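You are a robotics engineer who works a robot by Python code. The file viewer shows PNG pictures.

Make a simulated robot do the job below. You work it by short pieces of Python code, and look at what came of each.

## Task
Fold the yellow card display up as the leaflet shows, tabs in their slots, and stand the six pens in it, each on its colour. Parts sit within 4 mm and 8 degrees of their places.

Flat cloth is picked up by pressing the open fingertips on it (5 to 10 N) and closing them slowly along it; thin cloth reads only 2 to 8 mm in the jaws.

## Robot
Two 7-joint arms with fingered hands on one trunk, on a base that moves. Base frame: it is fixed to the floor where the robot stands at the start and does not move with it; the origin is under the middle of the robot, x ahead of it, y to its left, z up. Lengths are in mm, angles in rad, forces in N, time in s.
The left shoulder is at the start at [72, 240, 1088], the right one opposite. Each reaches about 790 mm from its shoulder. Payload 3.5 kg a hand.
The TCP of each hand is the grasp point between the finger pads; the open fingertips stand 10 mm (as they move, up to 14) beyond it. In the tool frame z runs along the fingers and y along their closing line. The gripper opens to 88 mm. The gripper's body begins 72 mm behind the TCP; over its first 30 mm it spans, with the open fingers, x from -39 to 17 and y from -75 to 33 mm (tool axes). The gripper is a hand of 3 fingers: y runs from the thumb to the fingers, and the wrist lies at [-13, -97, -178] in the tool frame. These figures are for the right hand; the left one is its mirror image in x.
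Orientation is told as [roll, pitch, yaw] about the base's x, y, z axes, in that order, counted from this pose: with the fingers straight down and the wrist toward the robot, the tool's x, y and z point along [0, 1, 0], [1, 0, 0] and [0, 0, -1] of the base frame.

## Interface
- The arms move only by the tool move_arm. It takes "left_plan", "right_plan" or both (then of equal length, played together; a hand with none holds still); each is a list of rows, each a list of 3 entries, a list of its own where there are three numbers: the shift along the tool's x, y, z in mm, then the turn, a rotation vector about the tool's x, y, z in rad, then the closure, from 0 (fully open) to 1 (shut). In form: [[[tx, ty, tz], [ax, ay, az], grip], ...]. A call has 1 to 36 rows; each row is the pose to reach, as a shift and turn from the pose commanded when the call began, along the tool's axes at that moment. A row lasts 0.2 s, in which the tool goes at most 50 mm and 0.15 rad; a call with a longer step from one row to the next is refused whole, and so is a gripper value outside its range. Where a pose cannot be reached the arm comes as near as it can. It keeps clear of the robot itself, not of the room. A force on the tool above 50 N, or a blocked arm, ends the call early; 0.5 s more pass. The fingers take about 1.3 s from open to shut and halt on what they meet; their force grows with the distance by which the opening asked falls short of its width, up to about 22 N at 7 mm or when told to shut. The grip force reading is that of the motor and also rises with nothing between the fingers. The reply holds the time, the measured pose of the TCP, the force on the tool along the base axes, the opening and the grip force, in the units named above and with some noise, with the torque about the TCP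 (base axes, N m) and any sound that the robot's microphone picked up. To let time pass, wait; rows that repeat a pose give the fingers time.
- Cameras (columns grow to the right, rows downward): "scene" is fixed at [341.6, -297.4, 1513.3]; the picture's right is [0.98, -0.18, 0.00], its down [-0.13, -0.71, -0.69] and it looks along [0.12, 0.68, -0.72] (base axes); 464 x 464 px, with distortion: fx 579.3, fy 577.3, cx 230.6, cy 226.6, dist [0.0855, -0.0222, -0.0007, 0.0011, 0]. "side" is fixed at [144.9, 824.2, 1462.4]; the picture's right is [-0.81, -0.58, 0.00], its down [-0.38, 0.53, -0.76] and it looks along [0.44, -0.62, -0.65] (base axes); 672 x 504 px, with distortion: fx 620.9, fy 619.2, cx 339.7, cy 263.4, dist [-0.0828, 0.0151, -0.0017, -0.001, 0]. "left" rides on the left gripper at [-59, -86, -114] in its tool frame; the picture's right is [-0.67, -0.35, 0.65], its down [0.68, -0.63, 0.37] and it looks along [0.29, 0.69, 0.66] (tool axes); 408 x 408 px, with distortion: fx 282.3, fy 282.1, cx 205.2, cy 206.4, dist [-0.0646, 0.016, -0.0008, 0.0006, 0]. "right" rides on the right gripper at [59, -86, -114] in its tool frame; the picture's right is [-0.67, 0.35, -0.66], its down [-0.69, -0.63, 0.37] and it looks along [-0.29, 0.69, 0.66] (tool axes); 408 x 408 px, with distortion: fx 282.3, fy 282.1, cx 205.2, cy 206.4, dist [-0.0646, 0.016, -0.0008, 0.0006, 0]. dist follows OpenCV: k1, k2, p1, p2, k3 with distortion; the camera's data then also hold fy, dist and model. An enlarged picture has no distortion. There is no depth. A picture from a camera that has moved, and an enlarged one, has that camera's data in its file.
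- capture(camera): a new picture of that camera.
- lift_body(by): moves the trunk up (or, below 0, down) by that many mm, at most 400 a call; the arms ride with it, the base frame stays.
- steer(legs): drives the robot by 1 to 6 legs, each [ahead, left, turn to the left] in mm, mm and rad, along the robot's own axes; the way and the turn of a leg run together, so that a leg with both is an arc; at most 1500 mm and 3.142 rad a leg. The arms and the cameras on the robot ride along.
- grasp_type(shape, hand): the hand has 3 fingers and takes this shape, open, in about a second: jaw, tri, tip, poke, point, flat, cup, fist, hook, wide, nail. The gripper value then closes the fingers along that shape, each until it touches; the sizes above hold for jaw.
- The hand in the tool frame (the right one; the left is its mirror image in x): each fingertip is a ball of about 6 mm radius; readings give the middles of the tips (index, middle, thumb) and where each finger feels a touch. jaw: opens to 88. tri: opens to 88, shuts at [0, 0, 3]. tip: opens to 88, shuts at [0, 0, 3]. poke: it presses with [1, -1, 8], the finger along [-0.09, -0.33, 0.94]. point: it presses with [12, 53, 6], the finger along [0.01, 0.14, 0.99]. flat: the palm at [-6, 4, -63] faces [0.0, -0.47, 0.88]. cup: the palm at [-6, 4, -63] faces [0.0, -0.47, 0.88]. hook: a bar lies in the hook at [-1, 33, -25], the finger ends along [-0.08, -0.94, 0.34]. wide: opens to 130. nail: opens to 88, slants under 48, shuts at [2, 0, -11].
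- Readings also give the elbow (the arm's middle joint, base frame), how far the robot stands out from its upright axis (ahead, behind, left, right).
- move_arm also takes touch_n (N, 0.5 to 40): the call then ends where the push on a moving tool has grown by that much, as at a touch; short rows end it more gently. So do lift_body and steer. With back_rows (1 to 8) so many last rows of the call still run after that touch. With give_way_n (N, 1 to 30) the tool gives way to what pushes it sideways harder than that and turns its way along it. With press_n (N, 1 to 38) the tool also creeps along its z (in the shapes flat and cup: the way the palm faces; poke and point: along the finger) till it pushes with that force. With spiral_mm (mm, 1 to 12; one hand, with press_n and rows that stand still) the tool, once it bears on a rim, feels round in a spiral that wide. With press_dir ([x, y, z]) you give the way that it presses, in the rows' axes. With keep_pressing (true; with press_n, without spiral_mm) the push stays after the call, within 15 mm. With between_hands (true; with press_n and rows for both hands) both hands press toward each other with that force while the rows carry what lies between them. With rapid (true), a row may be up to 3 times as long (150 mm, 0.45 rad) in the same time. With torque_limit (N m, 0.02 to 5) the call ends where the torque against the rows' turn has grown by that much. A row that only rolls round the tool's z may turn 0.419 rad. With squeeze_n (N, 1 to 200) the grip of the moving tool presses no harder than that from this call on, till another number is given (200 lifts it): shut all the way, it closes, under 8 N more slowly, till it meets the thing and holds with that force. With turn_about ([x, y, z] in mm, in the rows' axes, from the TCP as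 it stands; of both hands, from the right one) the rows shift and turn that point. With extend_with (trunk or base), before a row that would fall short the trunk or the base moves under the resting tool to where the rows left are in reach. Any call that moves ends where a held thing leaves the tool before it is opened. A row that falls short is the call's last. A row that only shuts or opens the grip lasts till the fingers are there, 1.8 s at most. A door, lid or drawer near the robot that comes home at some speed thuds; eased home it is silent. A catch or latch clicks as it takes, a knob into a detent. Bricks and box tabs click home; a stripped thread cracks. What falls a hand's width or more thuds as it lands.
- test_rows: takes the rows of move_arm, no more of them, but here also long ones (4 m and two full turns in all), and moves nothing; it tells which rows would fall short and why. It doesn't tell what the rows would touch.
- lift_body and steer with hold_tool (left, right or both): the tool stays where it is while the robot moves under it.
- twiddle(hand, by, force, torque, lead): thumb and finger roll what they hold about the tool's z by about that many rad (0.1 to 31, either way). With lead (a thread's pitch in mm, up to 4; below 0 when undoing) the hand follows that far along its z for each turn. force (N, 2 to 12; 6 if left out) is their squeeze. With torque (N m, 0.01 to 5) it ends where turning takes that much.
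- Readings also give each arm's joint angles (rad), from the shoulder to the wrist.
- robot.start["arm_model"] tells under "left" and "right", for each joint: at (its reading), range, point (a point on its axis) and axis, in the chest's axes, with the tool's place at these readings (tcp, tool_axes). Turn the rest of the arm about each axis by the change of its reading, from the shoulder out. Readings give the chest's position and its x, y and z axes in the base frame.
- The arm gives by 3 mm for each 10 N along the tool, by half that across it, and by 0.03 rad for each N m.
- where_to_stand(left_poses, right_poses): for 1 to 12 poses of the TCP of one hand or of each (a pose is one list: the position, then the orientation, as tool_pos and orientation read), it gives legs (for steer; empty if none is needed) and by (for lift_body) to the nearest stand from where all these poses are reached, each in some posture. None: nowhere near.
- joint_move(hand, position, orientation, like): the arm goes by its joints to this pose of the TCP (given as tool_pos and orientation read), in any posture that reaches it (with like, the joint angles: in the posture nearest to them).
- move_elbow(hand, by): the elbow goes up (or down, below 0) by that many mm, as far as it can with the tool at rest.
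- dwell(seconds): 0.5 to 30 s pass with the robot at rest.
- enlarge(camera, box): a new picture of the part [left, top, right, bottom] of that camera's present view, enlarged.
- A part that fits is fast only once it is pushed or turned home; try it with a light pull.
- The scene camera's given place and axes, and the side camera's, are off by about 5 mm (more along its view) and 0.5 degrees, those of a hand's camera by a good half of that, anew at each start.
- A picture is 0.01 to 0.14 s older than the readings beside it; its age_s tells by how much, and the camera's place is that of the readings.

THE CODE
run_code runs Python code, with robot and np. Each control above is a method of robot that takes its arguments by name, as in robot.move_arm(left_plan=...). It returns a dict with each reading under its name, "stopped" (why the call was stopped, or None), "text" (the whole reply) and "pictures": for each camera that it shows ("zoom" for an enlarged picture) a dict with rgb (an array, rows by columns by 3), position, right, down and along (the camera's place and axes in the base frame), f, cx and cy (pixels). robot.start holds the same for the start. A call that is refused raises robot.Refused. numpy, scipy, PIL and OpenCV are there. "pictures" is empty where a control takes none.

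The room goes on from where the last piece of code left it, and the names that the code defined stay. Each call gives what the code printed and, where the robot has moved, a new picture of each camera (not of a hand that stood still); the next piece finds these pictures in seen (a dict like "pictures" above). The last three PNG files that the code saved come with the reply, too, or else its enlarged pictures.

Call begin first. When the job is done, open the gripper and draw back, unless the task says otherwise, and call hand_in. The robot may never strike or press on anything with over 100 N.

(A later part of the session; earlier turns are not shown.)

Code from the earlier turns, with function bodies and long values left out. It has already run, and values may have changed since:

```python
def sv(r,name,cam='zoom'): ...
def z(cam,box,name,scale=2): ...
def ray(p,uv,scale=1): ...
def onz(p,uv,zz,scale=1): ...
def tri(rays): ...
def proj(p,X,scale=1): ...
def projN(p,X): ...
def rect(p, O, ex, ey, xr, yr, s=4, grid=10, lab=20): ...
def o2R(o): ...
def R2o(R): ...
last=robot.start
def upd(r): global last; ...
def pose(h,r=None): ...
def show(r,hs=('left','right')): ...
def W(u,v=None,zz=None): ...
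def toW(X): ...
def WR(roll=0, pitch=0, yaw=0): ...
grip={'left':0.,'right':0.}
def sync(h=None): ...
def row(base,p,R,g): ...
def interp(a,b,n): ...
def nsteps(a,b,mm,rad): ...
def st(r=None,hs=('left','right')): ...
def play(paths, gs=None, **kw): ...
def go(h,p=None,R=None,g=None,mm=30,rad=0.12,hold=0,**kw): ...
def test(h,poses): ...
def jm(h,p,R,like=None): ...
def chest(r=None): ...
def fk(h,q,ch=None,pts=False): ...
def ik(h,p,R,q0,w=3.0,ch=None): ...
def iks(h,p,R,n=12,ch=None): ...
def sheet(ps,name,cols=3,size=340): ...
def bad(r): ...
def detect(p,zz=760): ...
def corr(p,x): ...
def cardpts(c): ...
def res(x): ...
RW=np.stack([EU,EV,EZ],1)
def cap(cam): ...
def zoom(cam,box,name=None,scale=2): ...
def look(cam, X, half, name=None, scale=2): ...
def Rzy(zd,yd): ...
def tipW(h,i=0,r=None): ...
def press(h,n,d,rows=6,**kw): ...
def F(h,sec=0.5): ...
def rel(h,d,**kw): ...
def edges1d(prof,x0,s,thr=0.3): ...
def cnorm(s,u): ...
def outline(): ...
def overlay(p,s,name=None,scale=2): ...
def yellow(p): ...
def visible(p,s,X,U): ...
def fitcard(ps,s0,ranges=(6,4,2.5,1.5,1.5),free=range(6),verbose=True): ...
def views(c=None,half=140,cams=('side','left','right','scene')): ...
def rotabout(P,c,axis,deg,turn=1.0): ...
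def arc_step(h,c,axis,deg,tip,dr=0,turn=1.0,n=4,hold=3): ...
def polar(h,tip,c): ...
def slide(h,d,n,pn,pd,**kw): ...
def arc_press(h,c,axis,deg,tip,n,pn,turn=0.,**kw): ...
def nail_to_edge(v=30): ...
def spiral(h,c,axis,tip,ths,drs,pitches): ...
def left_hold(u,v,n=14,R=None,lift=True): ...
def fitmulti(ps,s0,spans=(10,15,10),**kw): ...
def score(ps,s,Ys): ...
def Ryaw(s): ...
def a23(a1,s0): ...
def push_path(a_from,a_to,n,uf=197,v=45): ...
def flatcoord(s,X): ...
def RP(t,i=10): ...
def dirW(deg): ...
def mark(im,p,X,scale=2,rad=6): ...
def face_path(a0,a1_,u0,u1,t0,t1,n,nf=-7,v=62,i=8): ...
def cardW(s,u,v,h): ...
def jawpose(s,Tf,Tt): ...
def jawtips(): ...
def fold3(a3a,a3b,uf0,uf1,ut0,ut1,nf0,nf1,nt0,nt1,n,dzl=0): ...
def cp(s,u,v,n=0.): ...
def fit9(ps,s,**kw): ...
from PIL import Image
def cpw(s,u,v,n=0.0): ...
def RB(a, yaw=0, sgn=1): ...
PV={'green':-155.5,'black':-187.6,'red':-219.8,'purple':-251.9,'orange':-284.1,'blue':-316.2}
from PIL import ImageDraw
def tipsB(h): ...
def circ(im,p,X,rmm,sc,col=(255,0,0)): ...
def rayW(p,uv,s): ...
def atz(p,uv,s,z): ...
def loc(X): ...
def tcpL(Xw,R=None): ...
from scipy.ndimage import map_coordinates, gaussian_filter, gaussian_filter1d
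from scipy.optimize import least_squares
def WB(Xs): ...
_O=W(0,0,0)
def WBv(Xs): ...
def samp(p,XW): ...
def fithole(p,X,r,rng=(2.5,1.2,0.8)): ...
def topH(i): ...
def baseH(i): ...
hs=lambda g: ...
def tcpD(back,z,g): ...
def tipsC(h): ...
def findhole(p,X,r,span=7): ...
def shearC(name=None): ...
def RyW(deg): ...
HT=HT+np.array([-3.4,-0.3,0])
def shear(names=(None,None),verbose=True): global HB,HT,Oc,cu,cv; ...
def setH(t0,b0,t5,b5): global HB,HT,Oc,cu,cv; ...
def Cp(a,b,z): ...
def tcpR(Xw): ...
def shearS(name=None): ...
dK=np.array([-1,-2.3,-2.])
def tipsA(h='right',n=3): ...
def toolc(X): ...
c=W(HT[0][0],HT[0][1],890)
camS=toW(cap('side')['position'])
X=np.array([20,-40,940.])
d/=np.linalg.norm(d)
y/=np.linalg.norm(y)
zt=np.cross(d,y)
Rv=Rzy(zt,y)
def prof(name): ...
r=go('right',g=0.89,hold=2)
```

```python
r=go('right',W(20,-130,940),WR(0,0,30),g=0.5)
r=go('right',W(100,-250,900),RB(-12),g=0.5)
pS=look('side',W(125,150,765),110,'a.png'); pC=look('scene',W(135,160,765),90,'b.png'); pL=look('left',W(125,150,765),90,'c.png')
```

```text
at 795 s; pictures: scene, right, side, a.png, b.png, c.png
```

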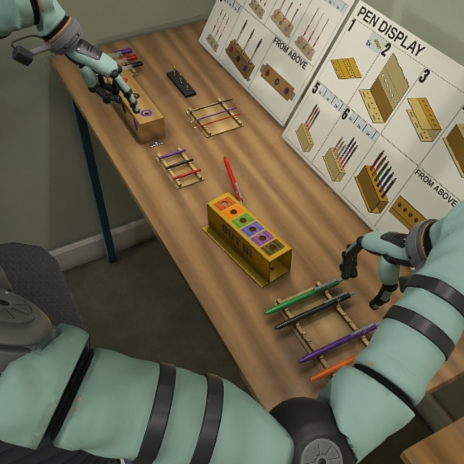

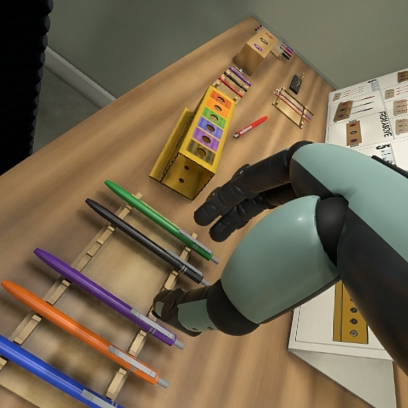

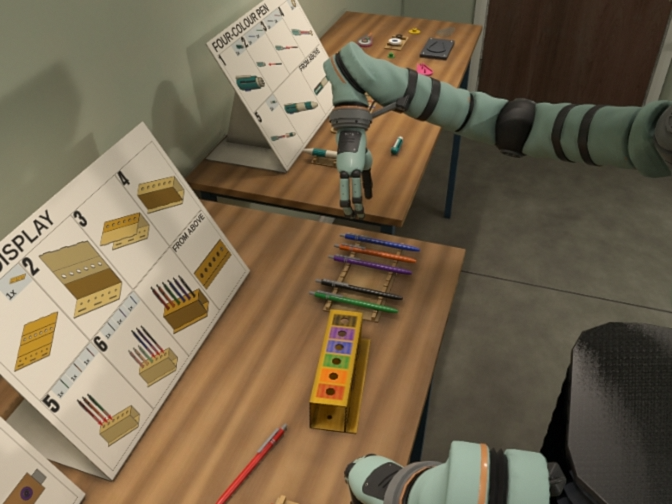

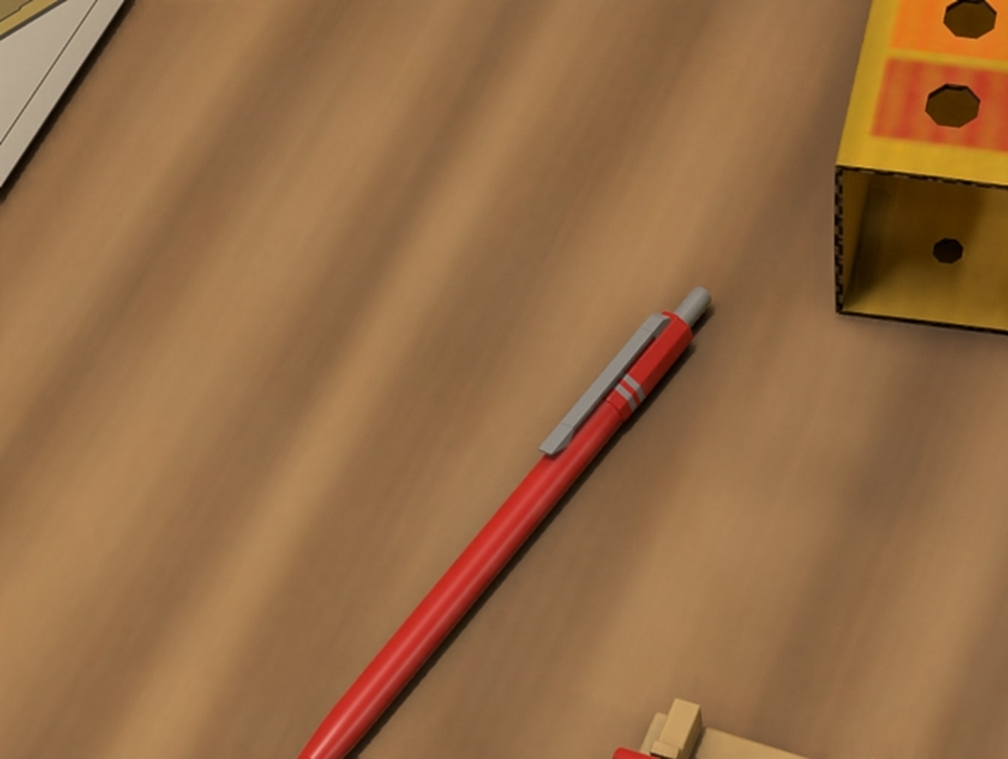

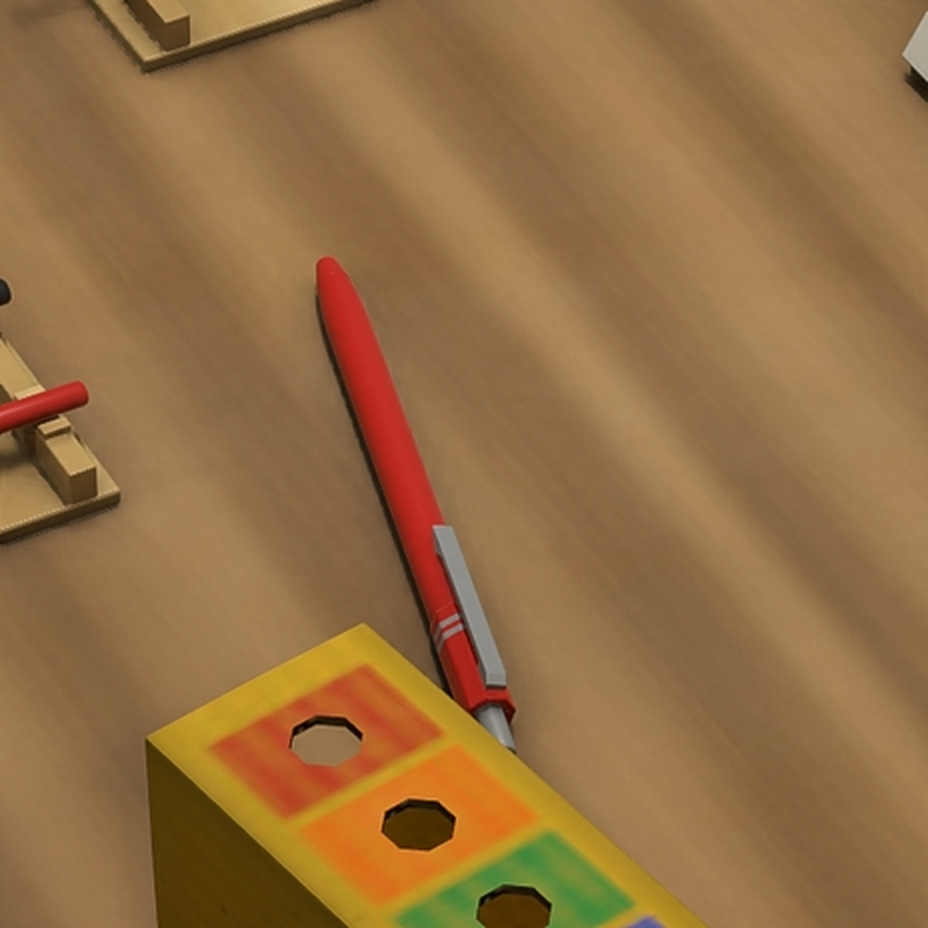

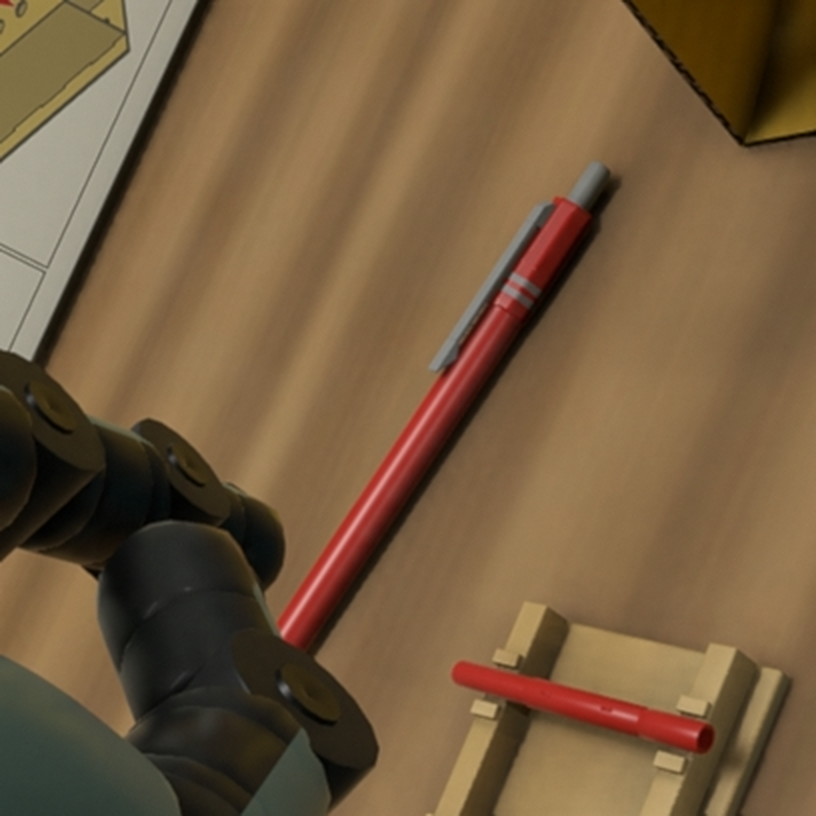

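```python
PL=148.4
def prad(s): return np.interp(s,[0,7.5,14,22,112,139,139.01,148.4],[2.2,3.6,4.45,5.05,5.05,5.4,2.9,2.9])
def camW(p): return toW(p['position'])
def projW(p,X): return np.asarray(projN(p,WBv(np.atleast_2d(X)))).reshape(-1,2)
def pen_edges(p,P,a,ss,w,hue=None):
    # returns list of (s, side, ray origin, ray dir) for found silhouette edges
    C=camW(p); out=[]
    ss=np.asarray(ss,float); X=P+ss[:,None]*a
    n=np.cross(a,X-C); n/=np.linalg.norm(n,axis=1)[:,None]
    t=np.arange(-w-1,w+1.001,0.05)
    H,Wd=p['rgb'].shape[:2]
    for sd in (-1,1):
        G=X[:,None,:]+sd*n[:,None,:]*(prad(ss)[:,None]+t[None,:])[...,None]
        I=sum(np.sqrt(samp(p,G+a*da)+4) for da in (-0.6,0,0.6))/3
        g=gaussian_filter1d(I,4,axis=1,order=1,mode='nearest')
        gc=g-0.6*g.mean(2,keepdims=True)
        m=np.linalg.norm(gc,axis=2); m[:,:20]=0; m[:,-20:]=0
        k=m.argmax(1); uv=projW(p,X)
        for j in range(len(ss)):
            if m[j,k[j]]>0.03 and 20<k[j]<len(t)-21 and 3<uv[j,0]<Wd-3 and 3<uv[j,1]<H-3:
                out.append((ss[j],sd,C,G[j,k[j]]))
    return out
def fitpen(ps,P,a,ss=None,ws=(3,1.5,0.8),fixz=None,verbose=True):
    P=np.array(P,float); a=np.array(a,float); a/=np.linalg.norm(a)
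    if ss is None: ss=np.r_[np.arange(2,90,2.),np.arange(141,147.1,0.75)]
    for w in ws:
        E=[pen_edges(p,P,a,ss,w) for p in ps]; A=sum(E,[])
        s_=np.array([e[0] for e in A]); sd=np.array([e[1] for e in A]); C=np.array([e[2] for e in A]); Q=np.array([e[3] for e in A])
        e1=np.cross(a,[0.3,0.5,0.2]); e1/=np.linalg.norm(e1); e2=np.cross(a,e1)
        def mk(x):
            P0=P+e1*x[0]+e2*x[1]; P1=P+a*PL+e1*x[2]+e2*x[3]; return P0,(P1-P0)/np.linalg.norm(P1-P0)
        def f(x):
            P0,aa=mk(x); n=np.cross(aa,Q-C); n/=np.linalg.norm(n,axis=1)[:,None]
            return np.r_[((Q-P0)*n).sum(1)-sd*prad(s_),0.01*x]
        so=least_squares(f,np.zeros(4),loss='cauchy',f_scale=0.25 if w>1 else 0.15); P,a=mk(so.x)
    res=so.fun[:-4]; k=0; inl=[]
    for e in E: inl.append(int((abs(res[k:k+len(e)])<0.3).sum())); k+=len(e)
    if verbose: print('pen tip',P.round(2),'axis',a.round(4),'inl',inl,'med %.2f'%np.median(abs(res)))
    return P,a,inl
def drawpen(p,P,a,name,sc=2,clip=None):
    im=Image.fromarray(p['rgb']); im=im.resize((int(im.width*sc),int(im.height*sc)),Image.LANCZOS); dr=ImageDraw.Draw(im)
    C=camW(p); ss=np.array([0,7.5,14,22,60,112,139,139.02,148.4]); X=P+ss[:,None]*a
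    n=np.cross(a,X-C); n/=np.linalg.norm(n,axis=1)[:,None]
    f=lambda Y:[tuple(q) for q in projW(p,Y)*sc+(sc-1)/2]
    for sd in (-1,1): dr.line(f(X+sd*n*prad(ss)[:,None]),fill=(0,255,255))
    e1=n[0]; e2=np.cross(a,e1); th=np.linspace(0,2*np.pi,25)
    for s,r in ((0,2.2),(PL,2.9)): dr.line(f(P+a*s+r*(np.cos(th)[:,None]*e1+np.sin(th)[:,None]*e2)),fill=(0,255,255))
    if clip is not None:
        c=clip-a*(clip@a); c/=np.linalg.norm(c); b=np.cross(a,c)
        dr.line(f(np.array([P+a*s+c*CLH+b*w for s,w in ((CL0,-CLW),(CL0,CLW),(CL1,CLW),(CL1,-CLW),(CL0,-CLW))])),fill=(255,255,0))
    im.save(name)
CLH=8.0;CLW=2.1;CL0=91.5;CL1=134
P=atz(pC,(327,263),2,765.35); E_=atz(pS,(702,294),1.5,765.35); print(P,E_,np.linalg.norm(P-E_))
P,a,inl=fitpen([pS,pC],P,E_-P)
X,e=tri([ray(pS,(546,451),1.5),ray(pC,(443,526),2)]); X=toW(X); s=(X-P)@a; c=X-P-a*s; print(s,c,np.linalg.norm(c),e)
drawpen(pS,P,a,'a.png',1.5,c); drawpen(pC,P,a,'b.png',2,c)
Pr,ar,cr=P,a,c
```

```text
[139.73 229.1  765.35] [102.9   88.97 765.35] 144.89056764699856
pen tip [139.16 229.32 763.7 ] axis [-0.25 -0.97  0.01] inl [43, 79] med 0.07
89.13259356096253 [ 3.03 -0.71  5.76] 6.549974286276442 [0.20661729218129027, 0.20661729218112634]
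at 795 s; pictures: a.png, b.png
```

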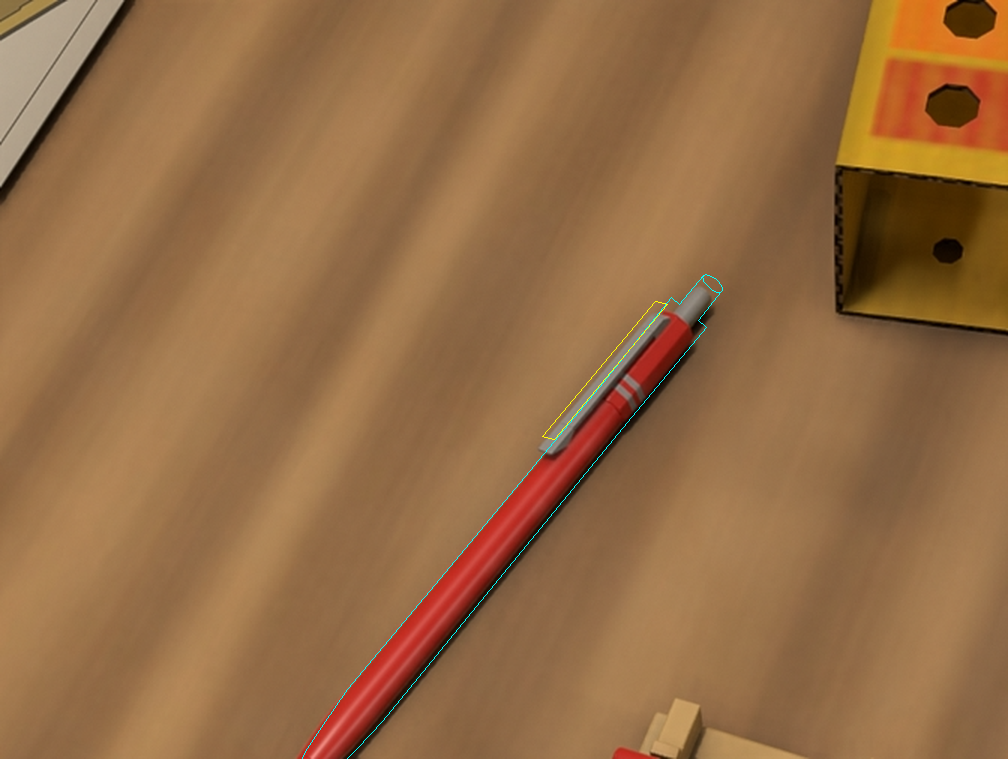

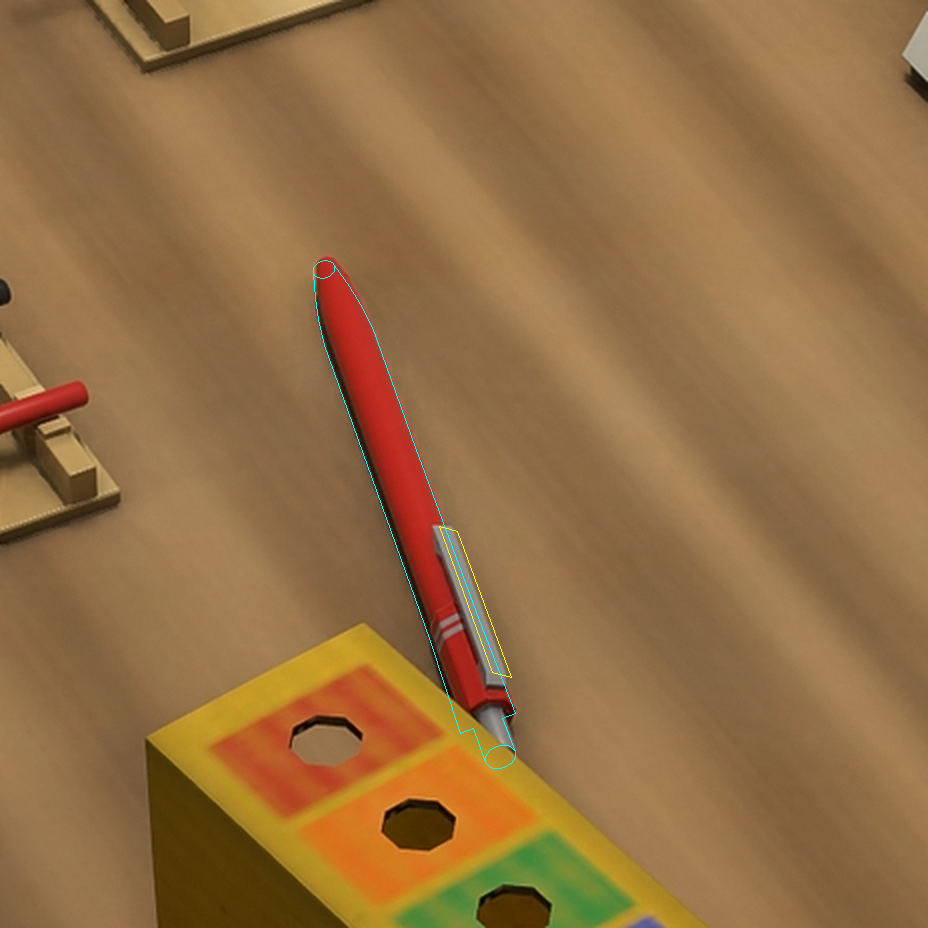

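```python
def rectpen(p,P,a,s0,s1,sc=12,hw=11):
    C=camW(p); ss=np.arange(s0,s1,1/sc); t=np.arange(-hw,hw,1/sc)
    X=P+ss[:,None]*a; n=np.cross(a,X-C); n/=np.linalg.norm(n,axis=1)[:,None]
    I=samp(p,X[None]+t[:,None,None]*n[None]); im=Image.fromarray((255*(I/255)**0.7).clip(0,255).astype(np.uint8)); dr=ImageDraw.Draw(im)
    for s in np.arange(np.ceil(s0/5)*5,s1,5): dr.line([((s-s0)*sc,0),((s-s0)*sc,14)],fill=(0,0,255)); dr.text(((s-s0)*sc+2,2),str(int(s)),fill=(255,255,255))
    return im,I,ss,t
P=np.array([10.7,PV['green'],776.4]); a=np.array([1.,0,0])
ims=[]
for s0,s1 in ((-5,75),(75,155)):
    p=look('side',W(*(P+a*(s0+s1)/2)),58)
    im,I,ss,t=rectpen(p,P,a,s0,s1); ims.append(im)
    grn=I[...,1]/(I[...,0]+1)
    for s in (0.7,2,4,6,7,8,10,13,16,20,25,30,45,60,70,80,88):
        if s0<s<s1:
            k=int((s-s0)*12); col=(I[:,k-2:k+3,1]-I[:,k-2:k+3,0]).mean(1); g=gaussian_filter1d(col,2,order=1); print(s,round(t[g.argmax()],2),round(t[g.argmin()],2),'r',round((t[g.argmin()]-t[g.argmax()])/2,2))
for s0,s1 in ((-5,75),(75,155)):
    p=look('scene',W(*(P+a*(s0+s1)/2)),45)
    im,I,ss,t=rectpen(p,P,a,s0,s1); ims.append(im)
out=Image.new('RGB',(960,264*4))
for i,im in enumerate(ims): out.paste(im,(0,264*i))
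out.save('a.png')
```

```text
0.7 -2.08 2.42 r 2.25
2 -2.33 2.67 r 2.5
4 -2.75 3.17 r 2.96
6 -3.08 3.5 r 3.29
7 -3.17 3.58 r 3.38
8 -3.33 3.67 r 3.5
10 -3.5 3.92 r 3.71
13 -3.75 4.25 r 4.0
16 -4.0 4.42 r 4.21
20 -4.17 4.5 r 4.33
25 -4.17 4.5 r 4.33
30 -4.17 -1.58 r 1.29
45 -4.25 4.5 r 4.38
60 -4.25 4.42 r 4.33
70 -4.25 -1.58 r 1.33
80 -4.25 4.42 r 4.33
88 -4.25 4.25 r 4.25
at 795 s; pictures: a.png
```

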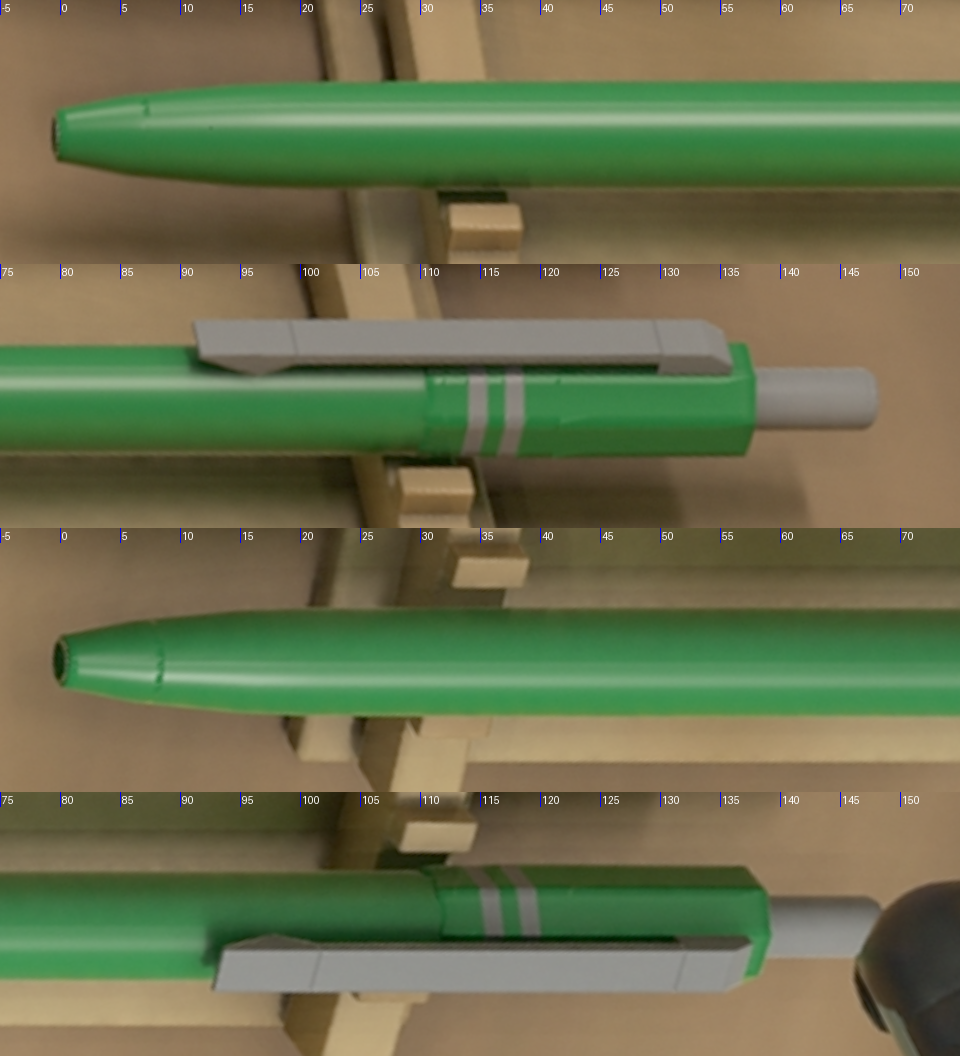

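```python
PL=148.2
def prad(s): return np.interp(s,[0,2,4,7,10,13,16,20,110.5,111,138,138.01,148.4],[2.12,2.5,2.96,3.4,3.72,4.0,4.22,4.38,4.38,4.7,4.7,2.55,2.55])
P=atz(pC,(327,262),2,764.7); E_=atz(pS,(702,294),1.5,764.9)
P,a,inl=fitpen([pS,pC],P,E_-P,ws=(0.8,0.6))
X,e=tri([ray(pS,(546,451),1.5),ray(pC,(443,526),2)]); X=toW(X); s=(X-P)@a; c=X-P-a*s; print(s,c,np.linalg.norm(c),np.degrees(np.arctan2(np.hypot(*c[:2]),c[2])))
CLH=6.7;CL0=92;CL1=133.5
drawpen(pS,P,a,'a.png',1.5,c); drawpen(pC,P,a,'b.png',2,c)
Pr,ar,cr=P,a,c
p=look('right',W(149,-284,776.4),22,'c.png')
```

```text
pen tip [139.71 230.24 764.78] axis [-0.25 -0.97 -0.  ] inl [89, 88] med 0.11
90.06541420936139 [ 2.28 -0.61  6.23] 6.657067501538444 20.72606612405119
at 795 s; pictures: a.png, b.png, c.png
```

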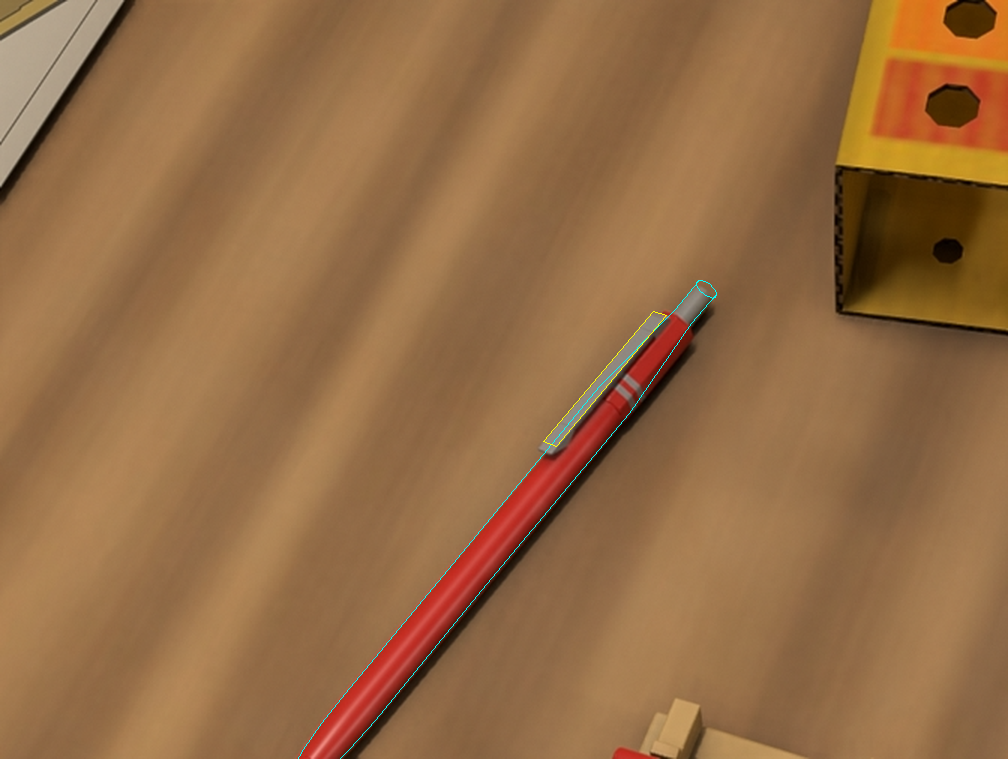

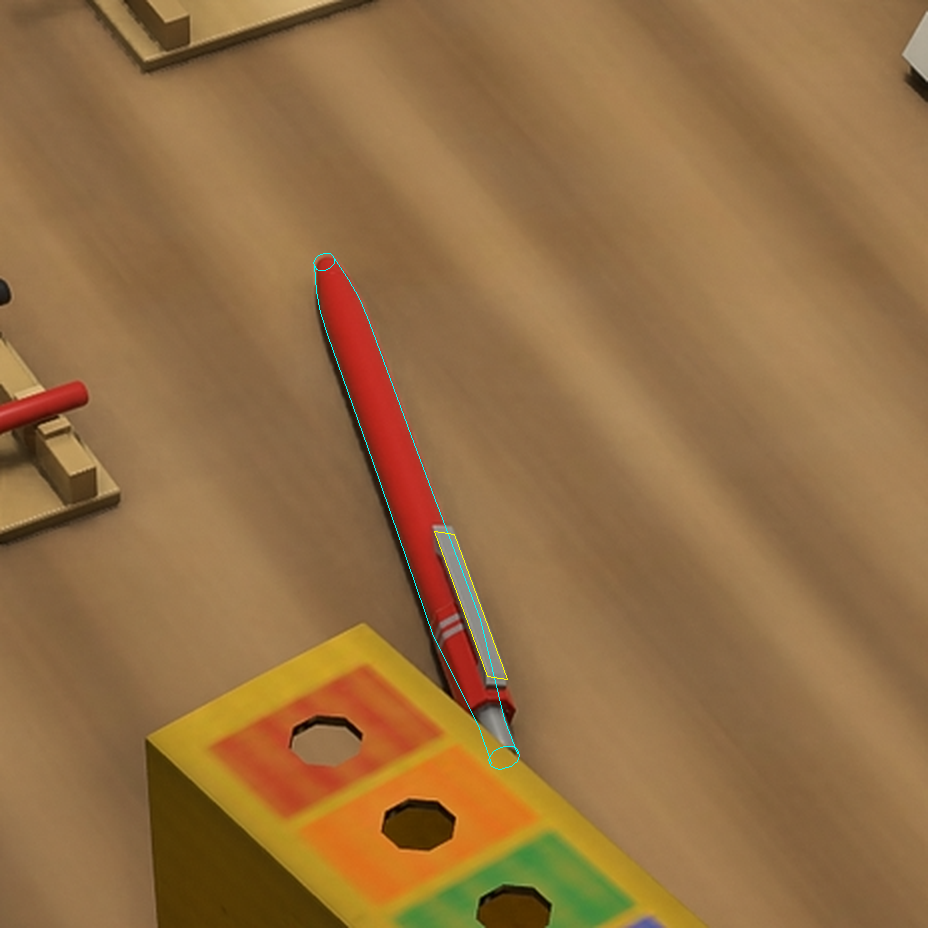

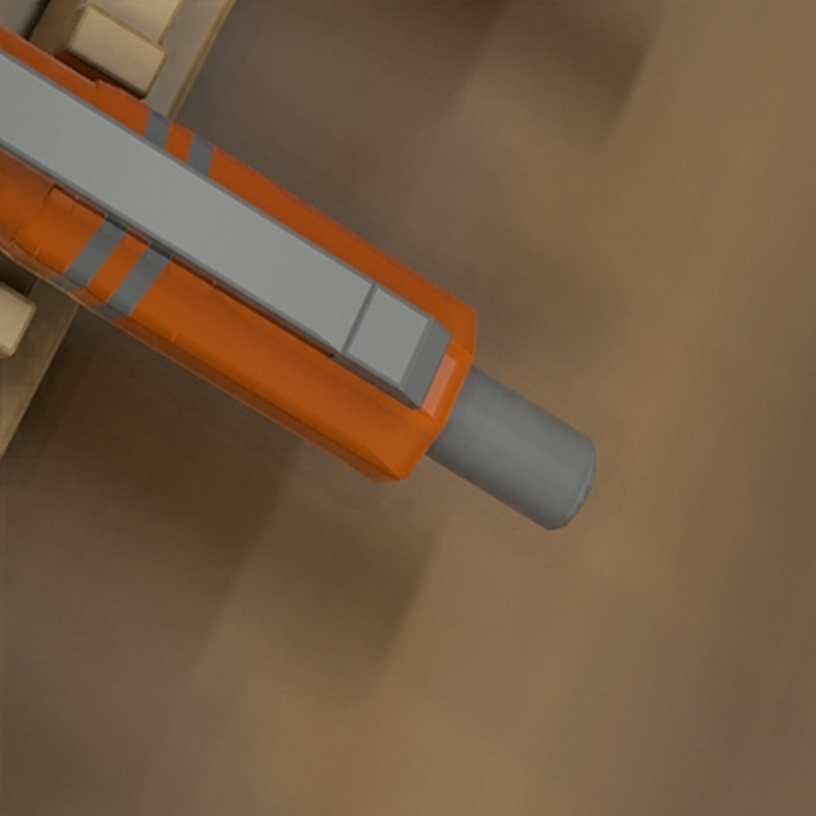

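```python
def Rpick(a,t=0,rho=0):
    # a: pen axis tip->clicker (W); x_tool toward the tip; t: fingers lean toward the tip; rho: fingers' side raised
    x=-np.array(a,float); x[2]=0; x/=np.linalg.norm(x); z=np.array([0,0,-1.]); y=np.cross(z,x)
    r=np.radians(rho); y,z=y*np.cos(r)-z*np.sin(r), z*np.cos(r)+y*np.sin(r)
    t=np.radians(t); z=z*np.cos(t)+x*np.sin(t)
    return Rzy(z,y)
print((RW.T@Rpick([1,0,0],12)).round(2),(RW.T@RB(-12)).round(2))
G=Pr+ar*81; print(G)
for t in (0,10):
    Rp=Rpick(ar,t)
    print(t,test('right',[(W(60,-100,930),WR(0,0,40)),(W(G[0],G[1],900),Rp),(W(G[0],G[1],755),Rp),(W(G[0],G[1],900),Rp),(W(80,100,940),RB(40,20)),(W(50,57,925),RB(80,31)),(W(50,57,842),RB(80,31))])['text'])
print(last['robot x, y, heading'],last['trunk travel left (down, up)'],last['stands out'])
```

```text
[[-0.98 -0.   -0.21]
 [-0.    1.    0.  ]
 [ 0.21  0.   -0.98]] [[-0.98 -0.   -0.21]
 [-0.    1.    0.  ]
 [ 0.21  0.   -0.98]]
[119.48 151.81 764.55]
0 right hand would fall short: row 3 (row 3: the arm would meet the robot's body; short by 12.0 mm and 0.0 rad; another posture of the arm reaches the last pose; with extend_with the robot looks for a place from which the rows are in reach)
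right fingertips at the last pose, as now bent (base frame): [[435.0, 443.0, 835.0], [437.0, 445.0, 849.0], [477.0, 406.0, 840.0]]
10 every row is in reach
right fingertips at the last pose, as now bent (base frame): [[435.0, 443.0, 835.0], [437.0, 445.0, 849.0], [477.0, 406.0, 840.0]]
[9.9, 195.3, 0.313] [-165.0, 290.0] [648.0, 254.0, 601.0, 475.0]
at 795 s; pictures: scene, side
```

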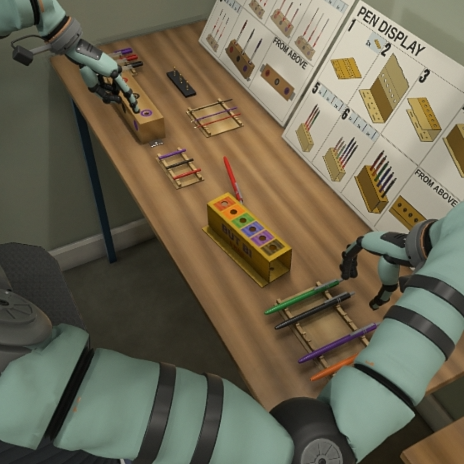

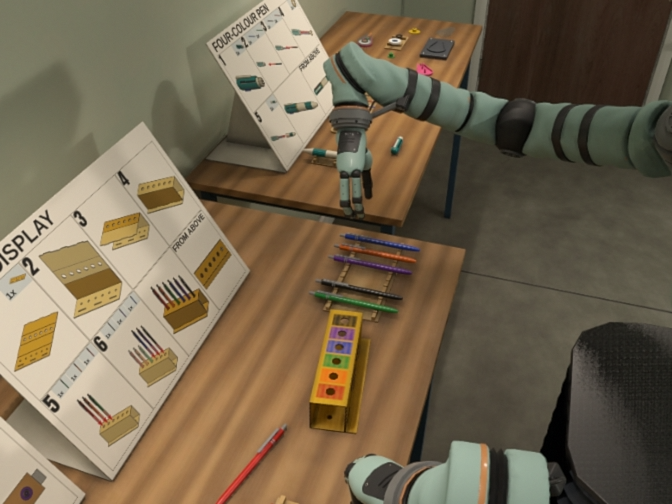

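```python
r=robot.grasp_type(shape='tip',hand='right'); upd(r); sync('right'); grip['right']=0.0
def tips2(h='right',n=3):
    T=[]
    for k in range(n):
        if k: upd(robot.dwell(seconds=0.5))
        T.append([tipW(h,0),tipW(h,2)])
    return np.mean(T,0)
def centre_on(Gw,n=3):
    T=tips2(n=n)+dK; return Gw-T.mean(0),T
G=np.array([10.7+82,PV['green'],776.4-1.5])
r=go('right',W(*(G+[0,0,60]-dK)),RB(-12),g=0.81)
r=go('right',W(*(G+[0,0,20]-dK)),RB(-12),g=0.81,mm=15,hold=2)
e,T=centre_on(G); print(e.round(1),T.round(1))
r=rel('right',e+[0,0,4],mm=5,hold=1,touch_n=4)
e,T=centre_on(G); print(e.round(1),T.round(1))
r=rel('right',e,mm=2,hold=1,touch_n=4)
e,T=centre_on(G); print(e.round(1),T.round(1)); st(hs=('right',))
T3=[W(*t) for t in T]
for cam,nm,sc in (('side','a.png',1.5),('scene','b.png',2),('right','c.png',2)):
    p=look(cam,W(*G),30)
    im=Image.fromarray(p['rgb']); im=im.resize((int(im.width*sc),int(im.height*sc)),Image.LANCZOS)
    for t in T3: circ(im,p,t,5.7,sc)
    im.save(nm)
```

```text
[  1.1  -1.  -15.8] [[  91.2 -139.9  790.9]
 [  91.9 -169.   790.6]]
[ 0.1 -0.4 -3.7] [[  92.2 -140.6  778.7]
 [  92.9 -169.7  778.4]]
[-0.3 -0.3 -0. ] [[  92.6 -140.7  775.1]
 [  93.3 -169.8  774.8]]
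t 803.3 stopped: None
  right [  94.84 -152.65  780.1 ] [12.03  0.29 90.11] F [-0.03 -0.13  0.1 ] w 16.2 gf 0.1 elb [-121. -352.  902.] q [0.981, 0.499, -0.346, 1.257, 2.046, -2.056, -0.257]
at 803 s; pictures: scene, right, side, a.png, b.png, c.png
```

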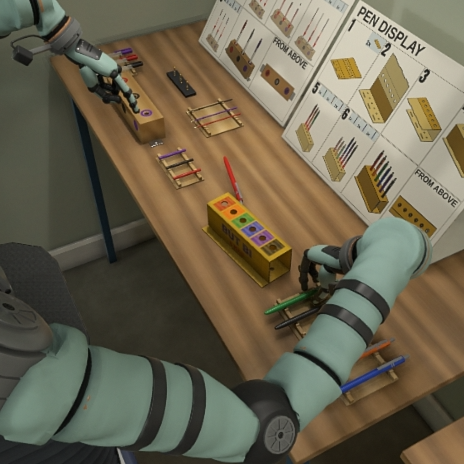

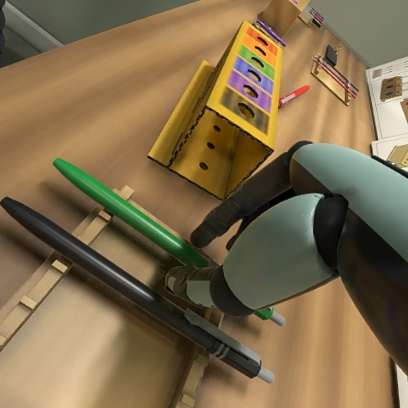

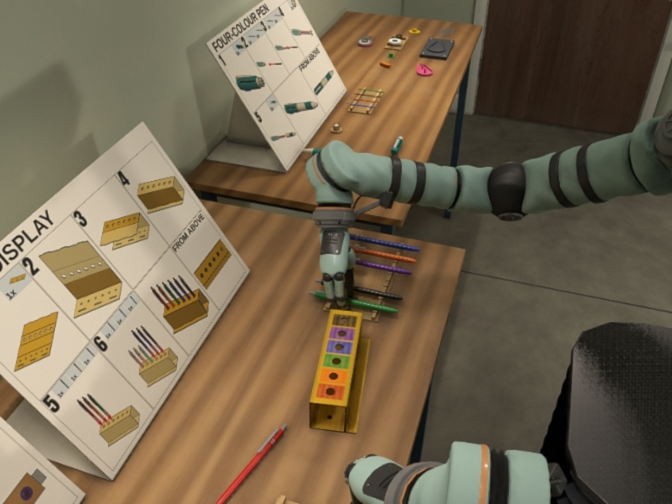

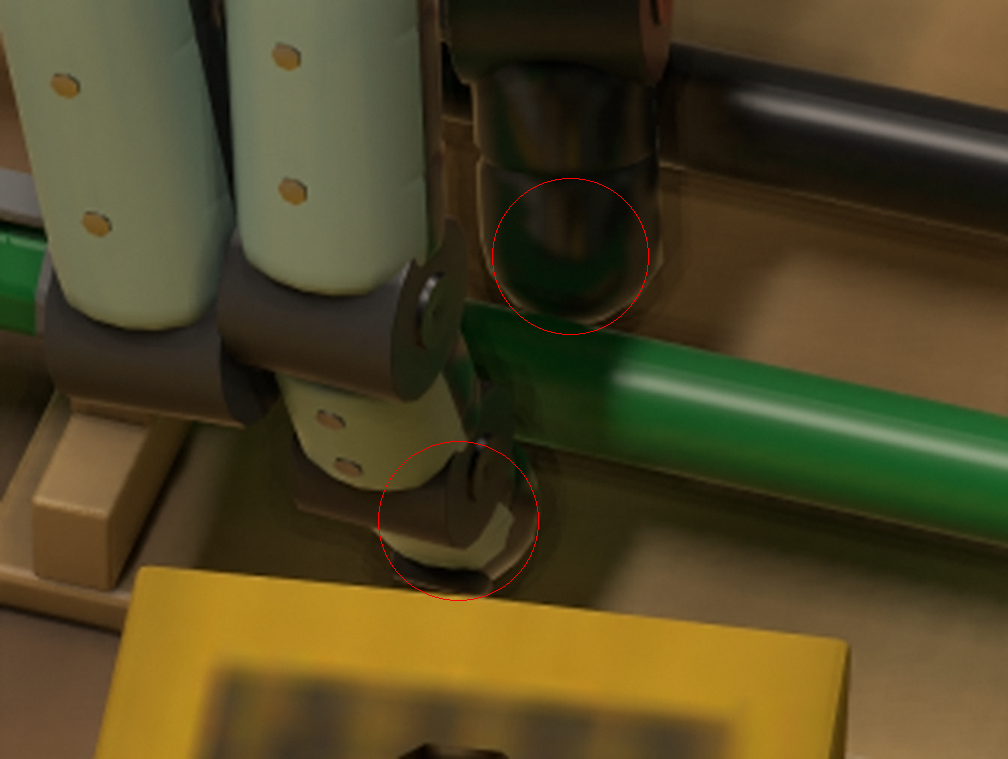

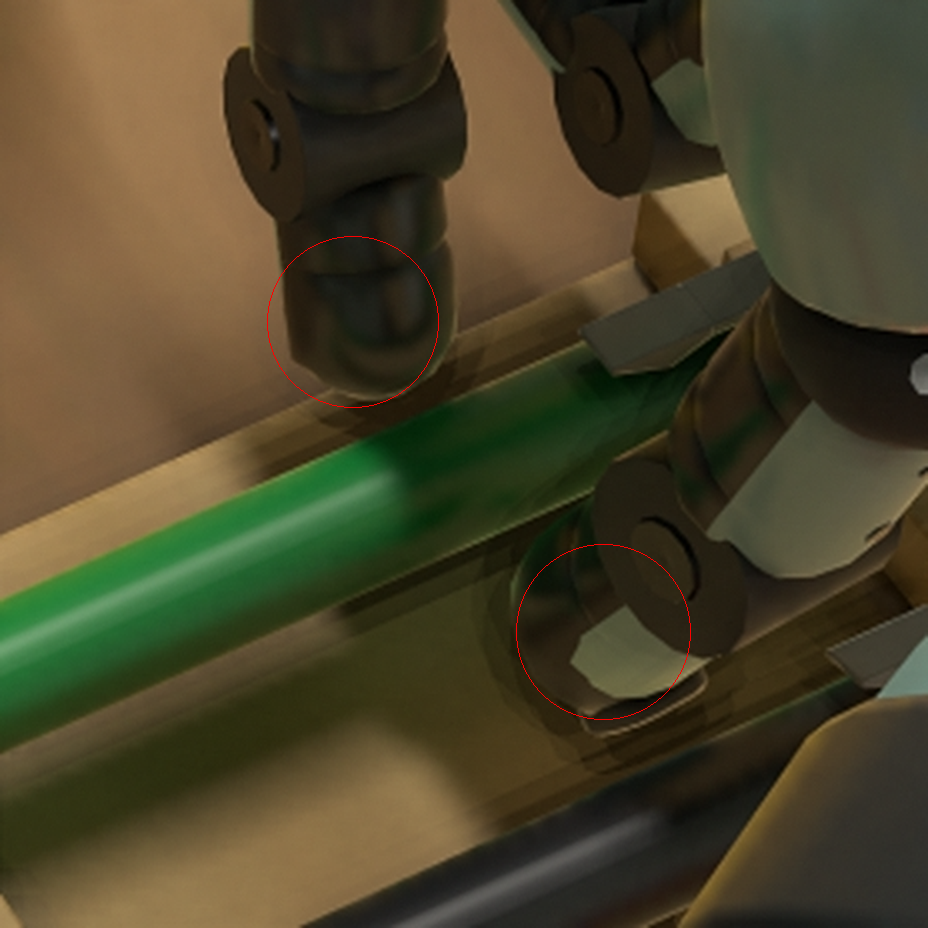

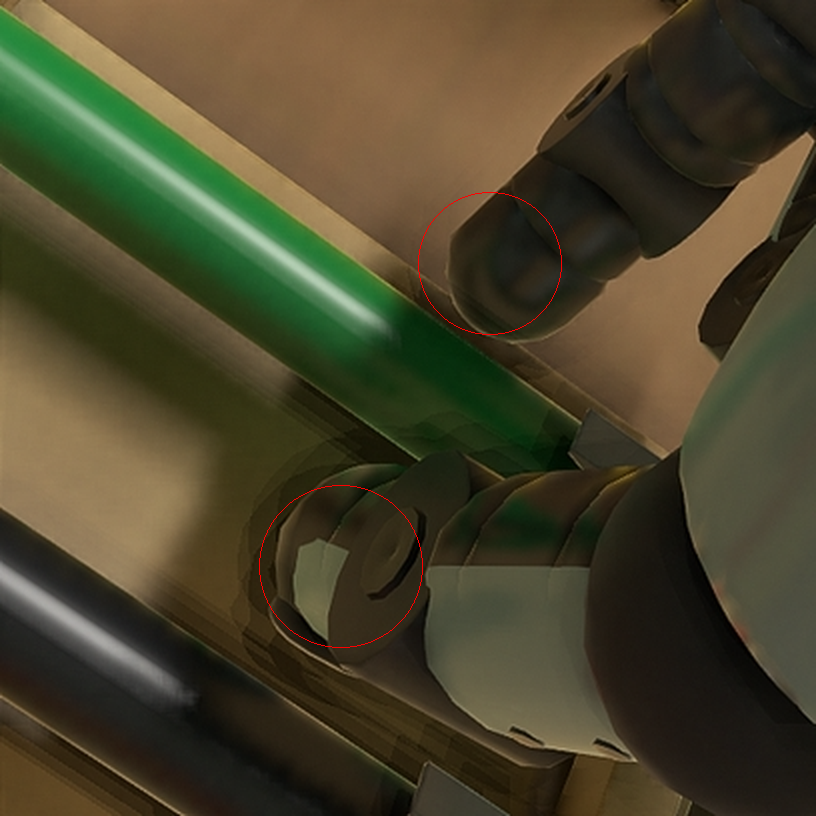

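```python
def touches(h='right'):
    t=last.get(h+'_touch'); 
    return t
def feel(h='right',n=4):
    A=[];B=[]
    for k in range(n):
        if k: upd(robot.dwell(seconds=0.5))
        t=last.get(h+'_touch')
        if isinstance(t,str):
            t=eval(t.replace('-,','None,').replace('-]','None]'))
        if t is None or t[0] in (None,'-') or t[2] in (None,'-'): print('touch',t); continue
        A.append([t[0],t[2]]); B.append([last[h+'_fingertips'][0],last[h+'_fingertips'][2]])
    if not A: return None
    A=np.mean(A,0);B=np.mean(B,0)
    print('t',last['time'],'touch',A.round(1).tolist(),'tips',B.round(1).tolist(),'dz',(A-B)[:,2].round(2),'w',last[h+'_grip_width'],'gf',last[h+'_grasp_force'])
    return A,B
r=go('right',g=1.0,hold=3,squeeze_n=5); st(hs=('right',)); print(repr(last.get('right_touch')))
feel()
r=rel('right',[0,0,2.5],mm=1.5,hold=1)
P=np.array([10.7,PV['green'],778.4]); a=np.array([1.,0,0])
def penfix(P,a,half=85,ws=(3,1.5,0.8),cams=('side','scene'),ss=None,names=None):
    c=P+a*74; ps=[look(cam,W(*c),half*(1.25 if cam=='side' else 1)) for cam in cams]
    P,a,inl=fitpen(ps,P,a,ws=ws,ss=ss)
    if names:
        for p,nm,cam in zip(ps,names,cams): drawpen(p,P,a,nm,1.5 if cam=='side' else 2)
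    return P,a,ps
for k in range(5):
    P,a,ps=penfix(P,a); print('   at grip',(P+a*82).round(2),'pitch %.2f yaw %.2f'%(np.degrees(a[2]),np.degrees(a[1])))
    f=feel()
    if f is None or abs((f[0]-f[1])[:,2].mean())>1.6: break
    upd(robot.dwell(seconds=4))
p=look('right',W(*G),30,'c.png')
```

```text
t 804.9 stopped: None
  right [  94.84 -152.65  780.1 ] [12.03  0.29 90.11] F [ 0.08 -0.21  0.33] w 7.2 gf 5.0 elb [-121. -352.  902.] q [0.981, 0.499, -0.346, 1.257, 2.046, -2.056, -0.257]
  >> right_touch: [[0.6, 6.3, 4.0], -, [-0.1, -4.5, 3.2]]
  >> right joints allow a turn about the tool's z of: [2.618, -1.047]
[[0.6, 6.3, 4.0], None, [-0.1, -4.5, 3.2]]
t 806.5 touch [[0.7, 6.0, 3.6], [0.0, -4.2, 3.1]] tips [[0.8, 9.0, 3.2], [0.0, -9.2, 1.6]] dz [0.35 1.5 ] w 7.2 gf 4.7
pen tip [  10.7  -155.92  779.39] axis [ 1.    0.03 -0.01] inl [90, 93] med 0.06
   at grip [  92.67 -153.83  778.64] pitch -0.53 yaw 1.47
t 808.8 touch [[0.3, 6.1, 3.0], [-0.3, -3.9, 3.2]] tips [[0.8, 9.0, 3.2], [0.0, -9.2, 1.6]] dz [-0.23  1.65] w 7.2 gf 4.6
pen tip [  10.62 -152.88  778.83] axis [ 1.   -0.    0.01] inl [87, 33] med 0.10
   at grip [  92.61 -153.1   779.61] pitch 0.54 yaw -0.15
t 814.3 touch [[1.0, 4.6, 3.2], [1.2, -4.4, 3.0]] tips [[0.8, 9.0, 3.2], [1.0, -9.2, 2.5]] dz [-0.05  0.52] w 7.4 gf 4.9
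pen tip [  10.61 -155.82  779.44] axis [ 1.    0.02 -0.01] inl [90, 83] med 0.05
   at grip [  92.58 -154.09  778.62] pitch -0.57 yaw 1.20
t 819.9 touch [[0.6, 5.0, 3.2], [-0.2, -4.0, 2.9]] tips [[0.8, 9.0, 3.2], [0.1, -9.0, 3.2]] dz [-0.05 -0.33] w 7.0 gf 5.0
pen tip [  10.61 -155.86  779.45] axis [ 1.    0.02 -0.01] inl [89, 82] med 0.06
   at grip [  92.58 -154.14  778.61] pitch -0.58 yaw 1.20
t 825.4 touch [[0.9, 4.6, 2.9], [0.1, -4.4, 3.1]] tips [[0.8, 9.0, 3.2], [0.1, -9.0, 3.2]] dz [-0.28 -0.05] w 7.0 gf 4.7
pen tip [  10.58 -154.73  778.68] axis [ 1.    0.01 -0.01] inl [84, 83] med 0.06
   at grip [  92.56 -153.64  777.91] pitch -0.54 yaw 0.76
t 830.9 touch [[1.0, 6.0, 3.9], [0.6, -4.1, 3.2]] tips [[0.5, 9.2, 4.4], [1.1, -7.9, 2.9]] dz [-0.5   0.27] w 3.7 gf 4.8
at 835 s; pictures: scene, right, side, c.png
```

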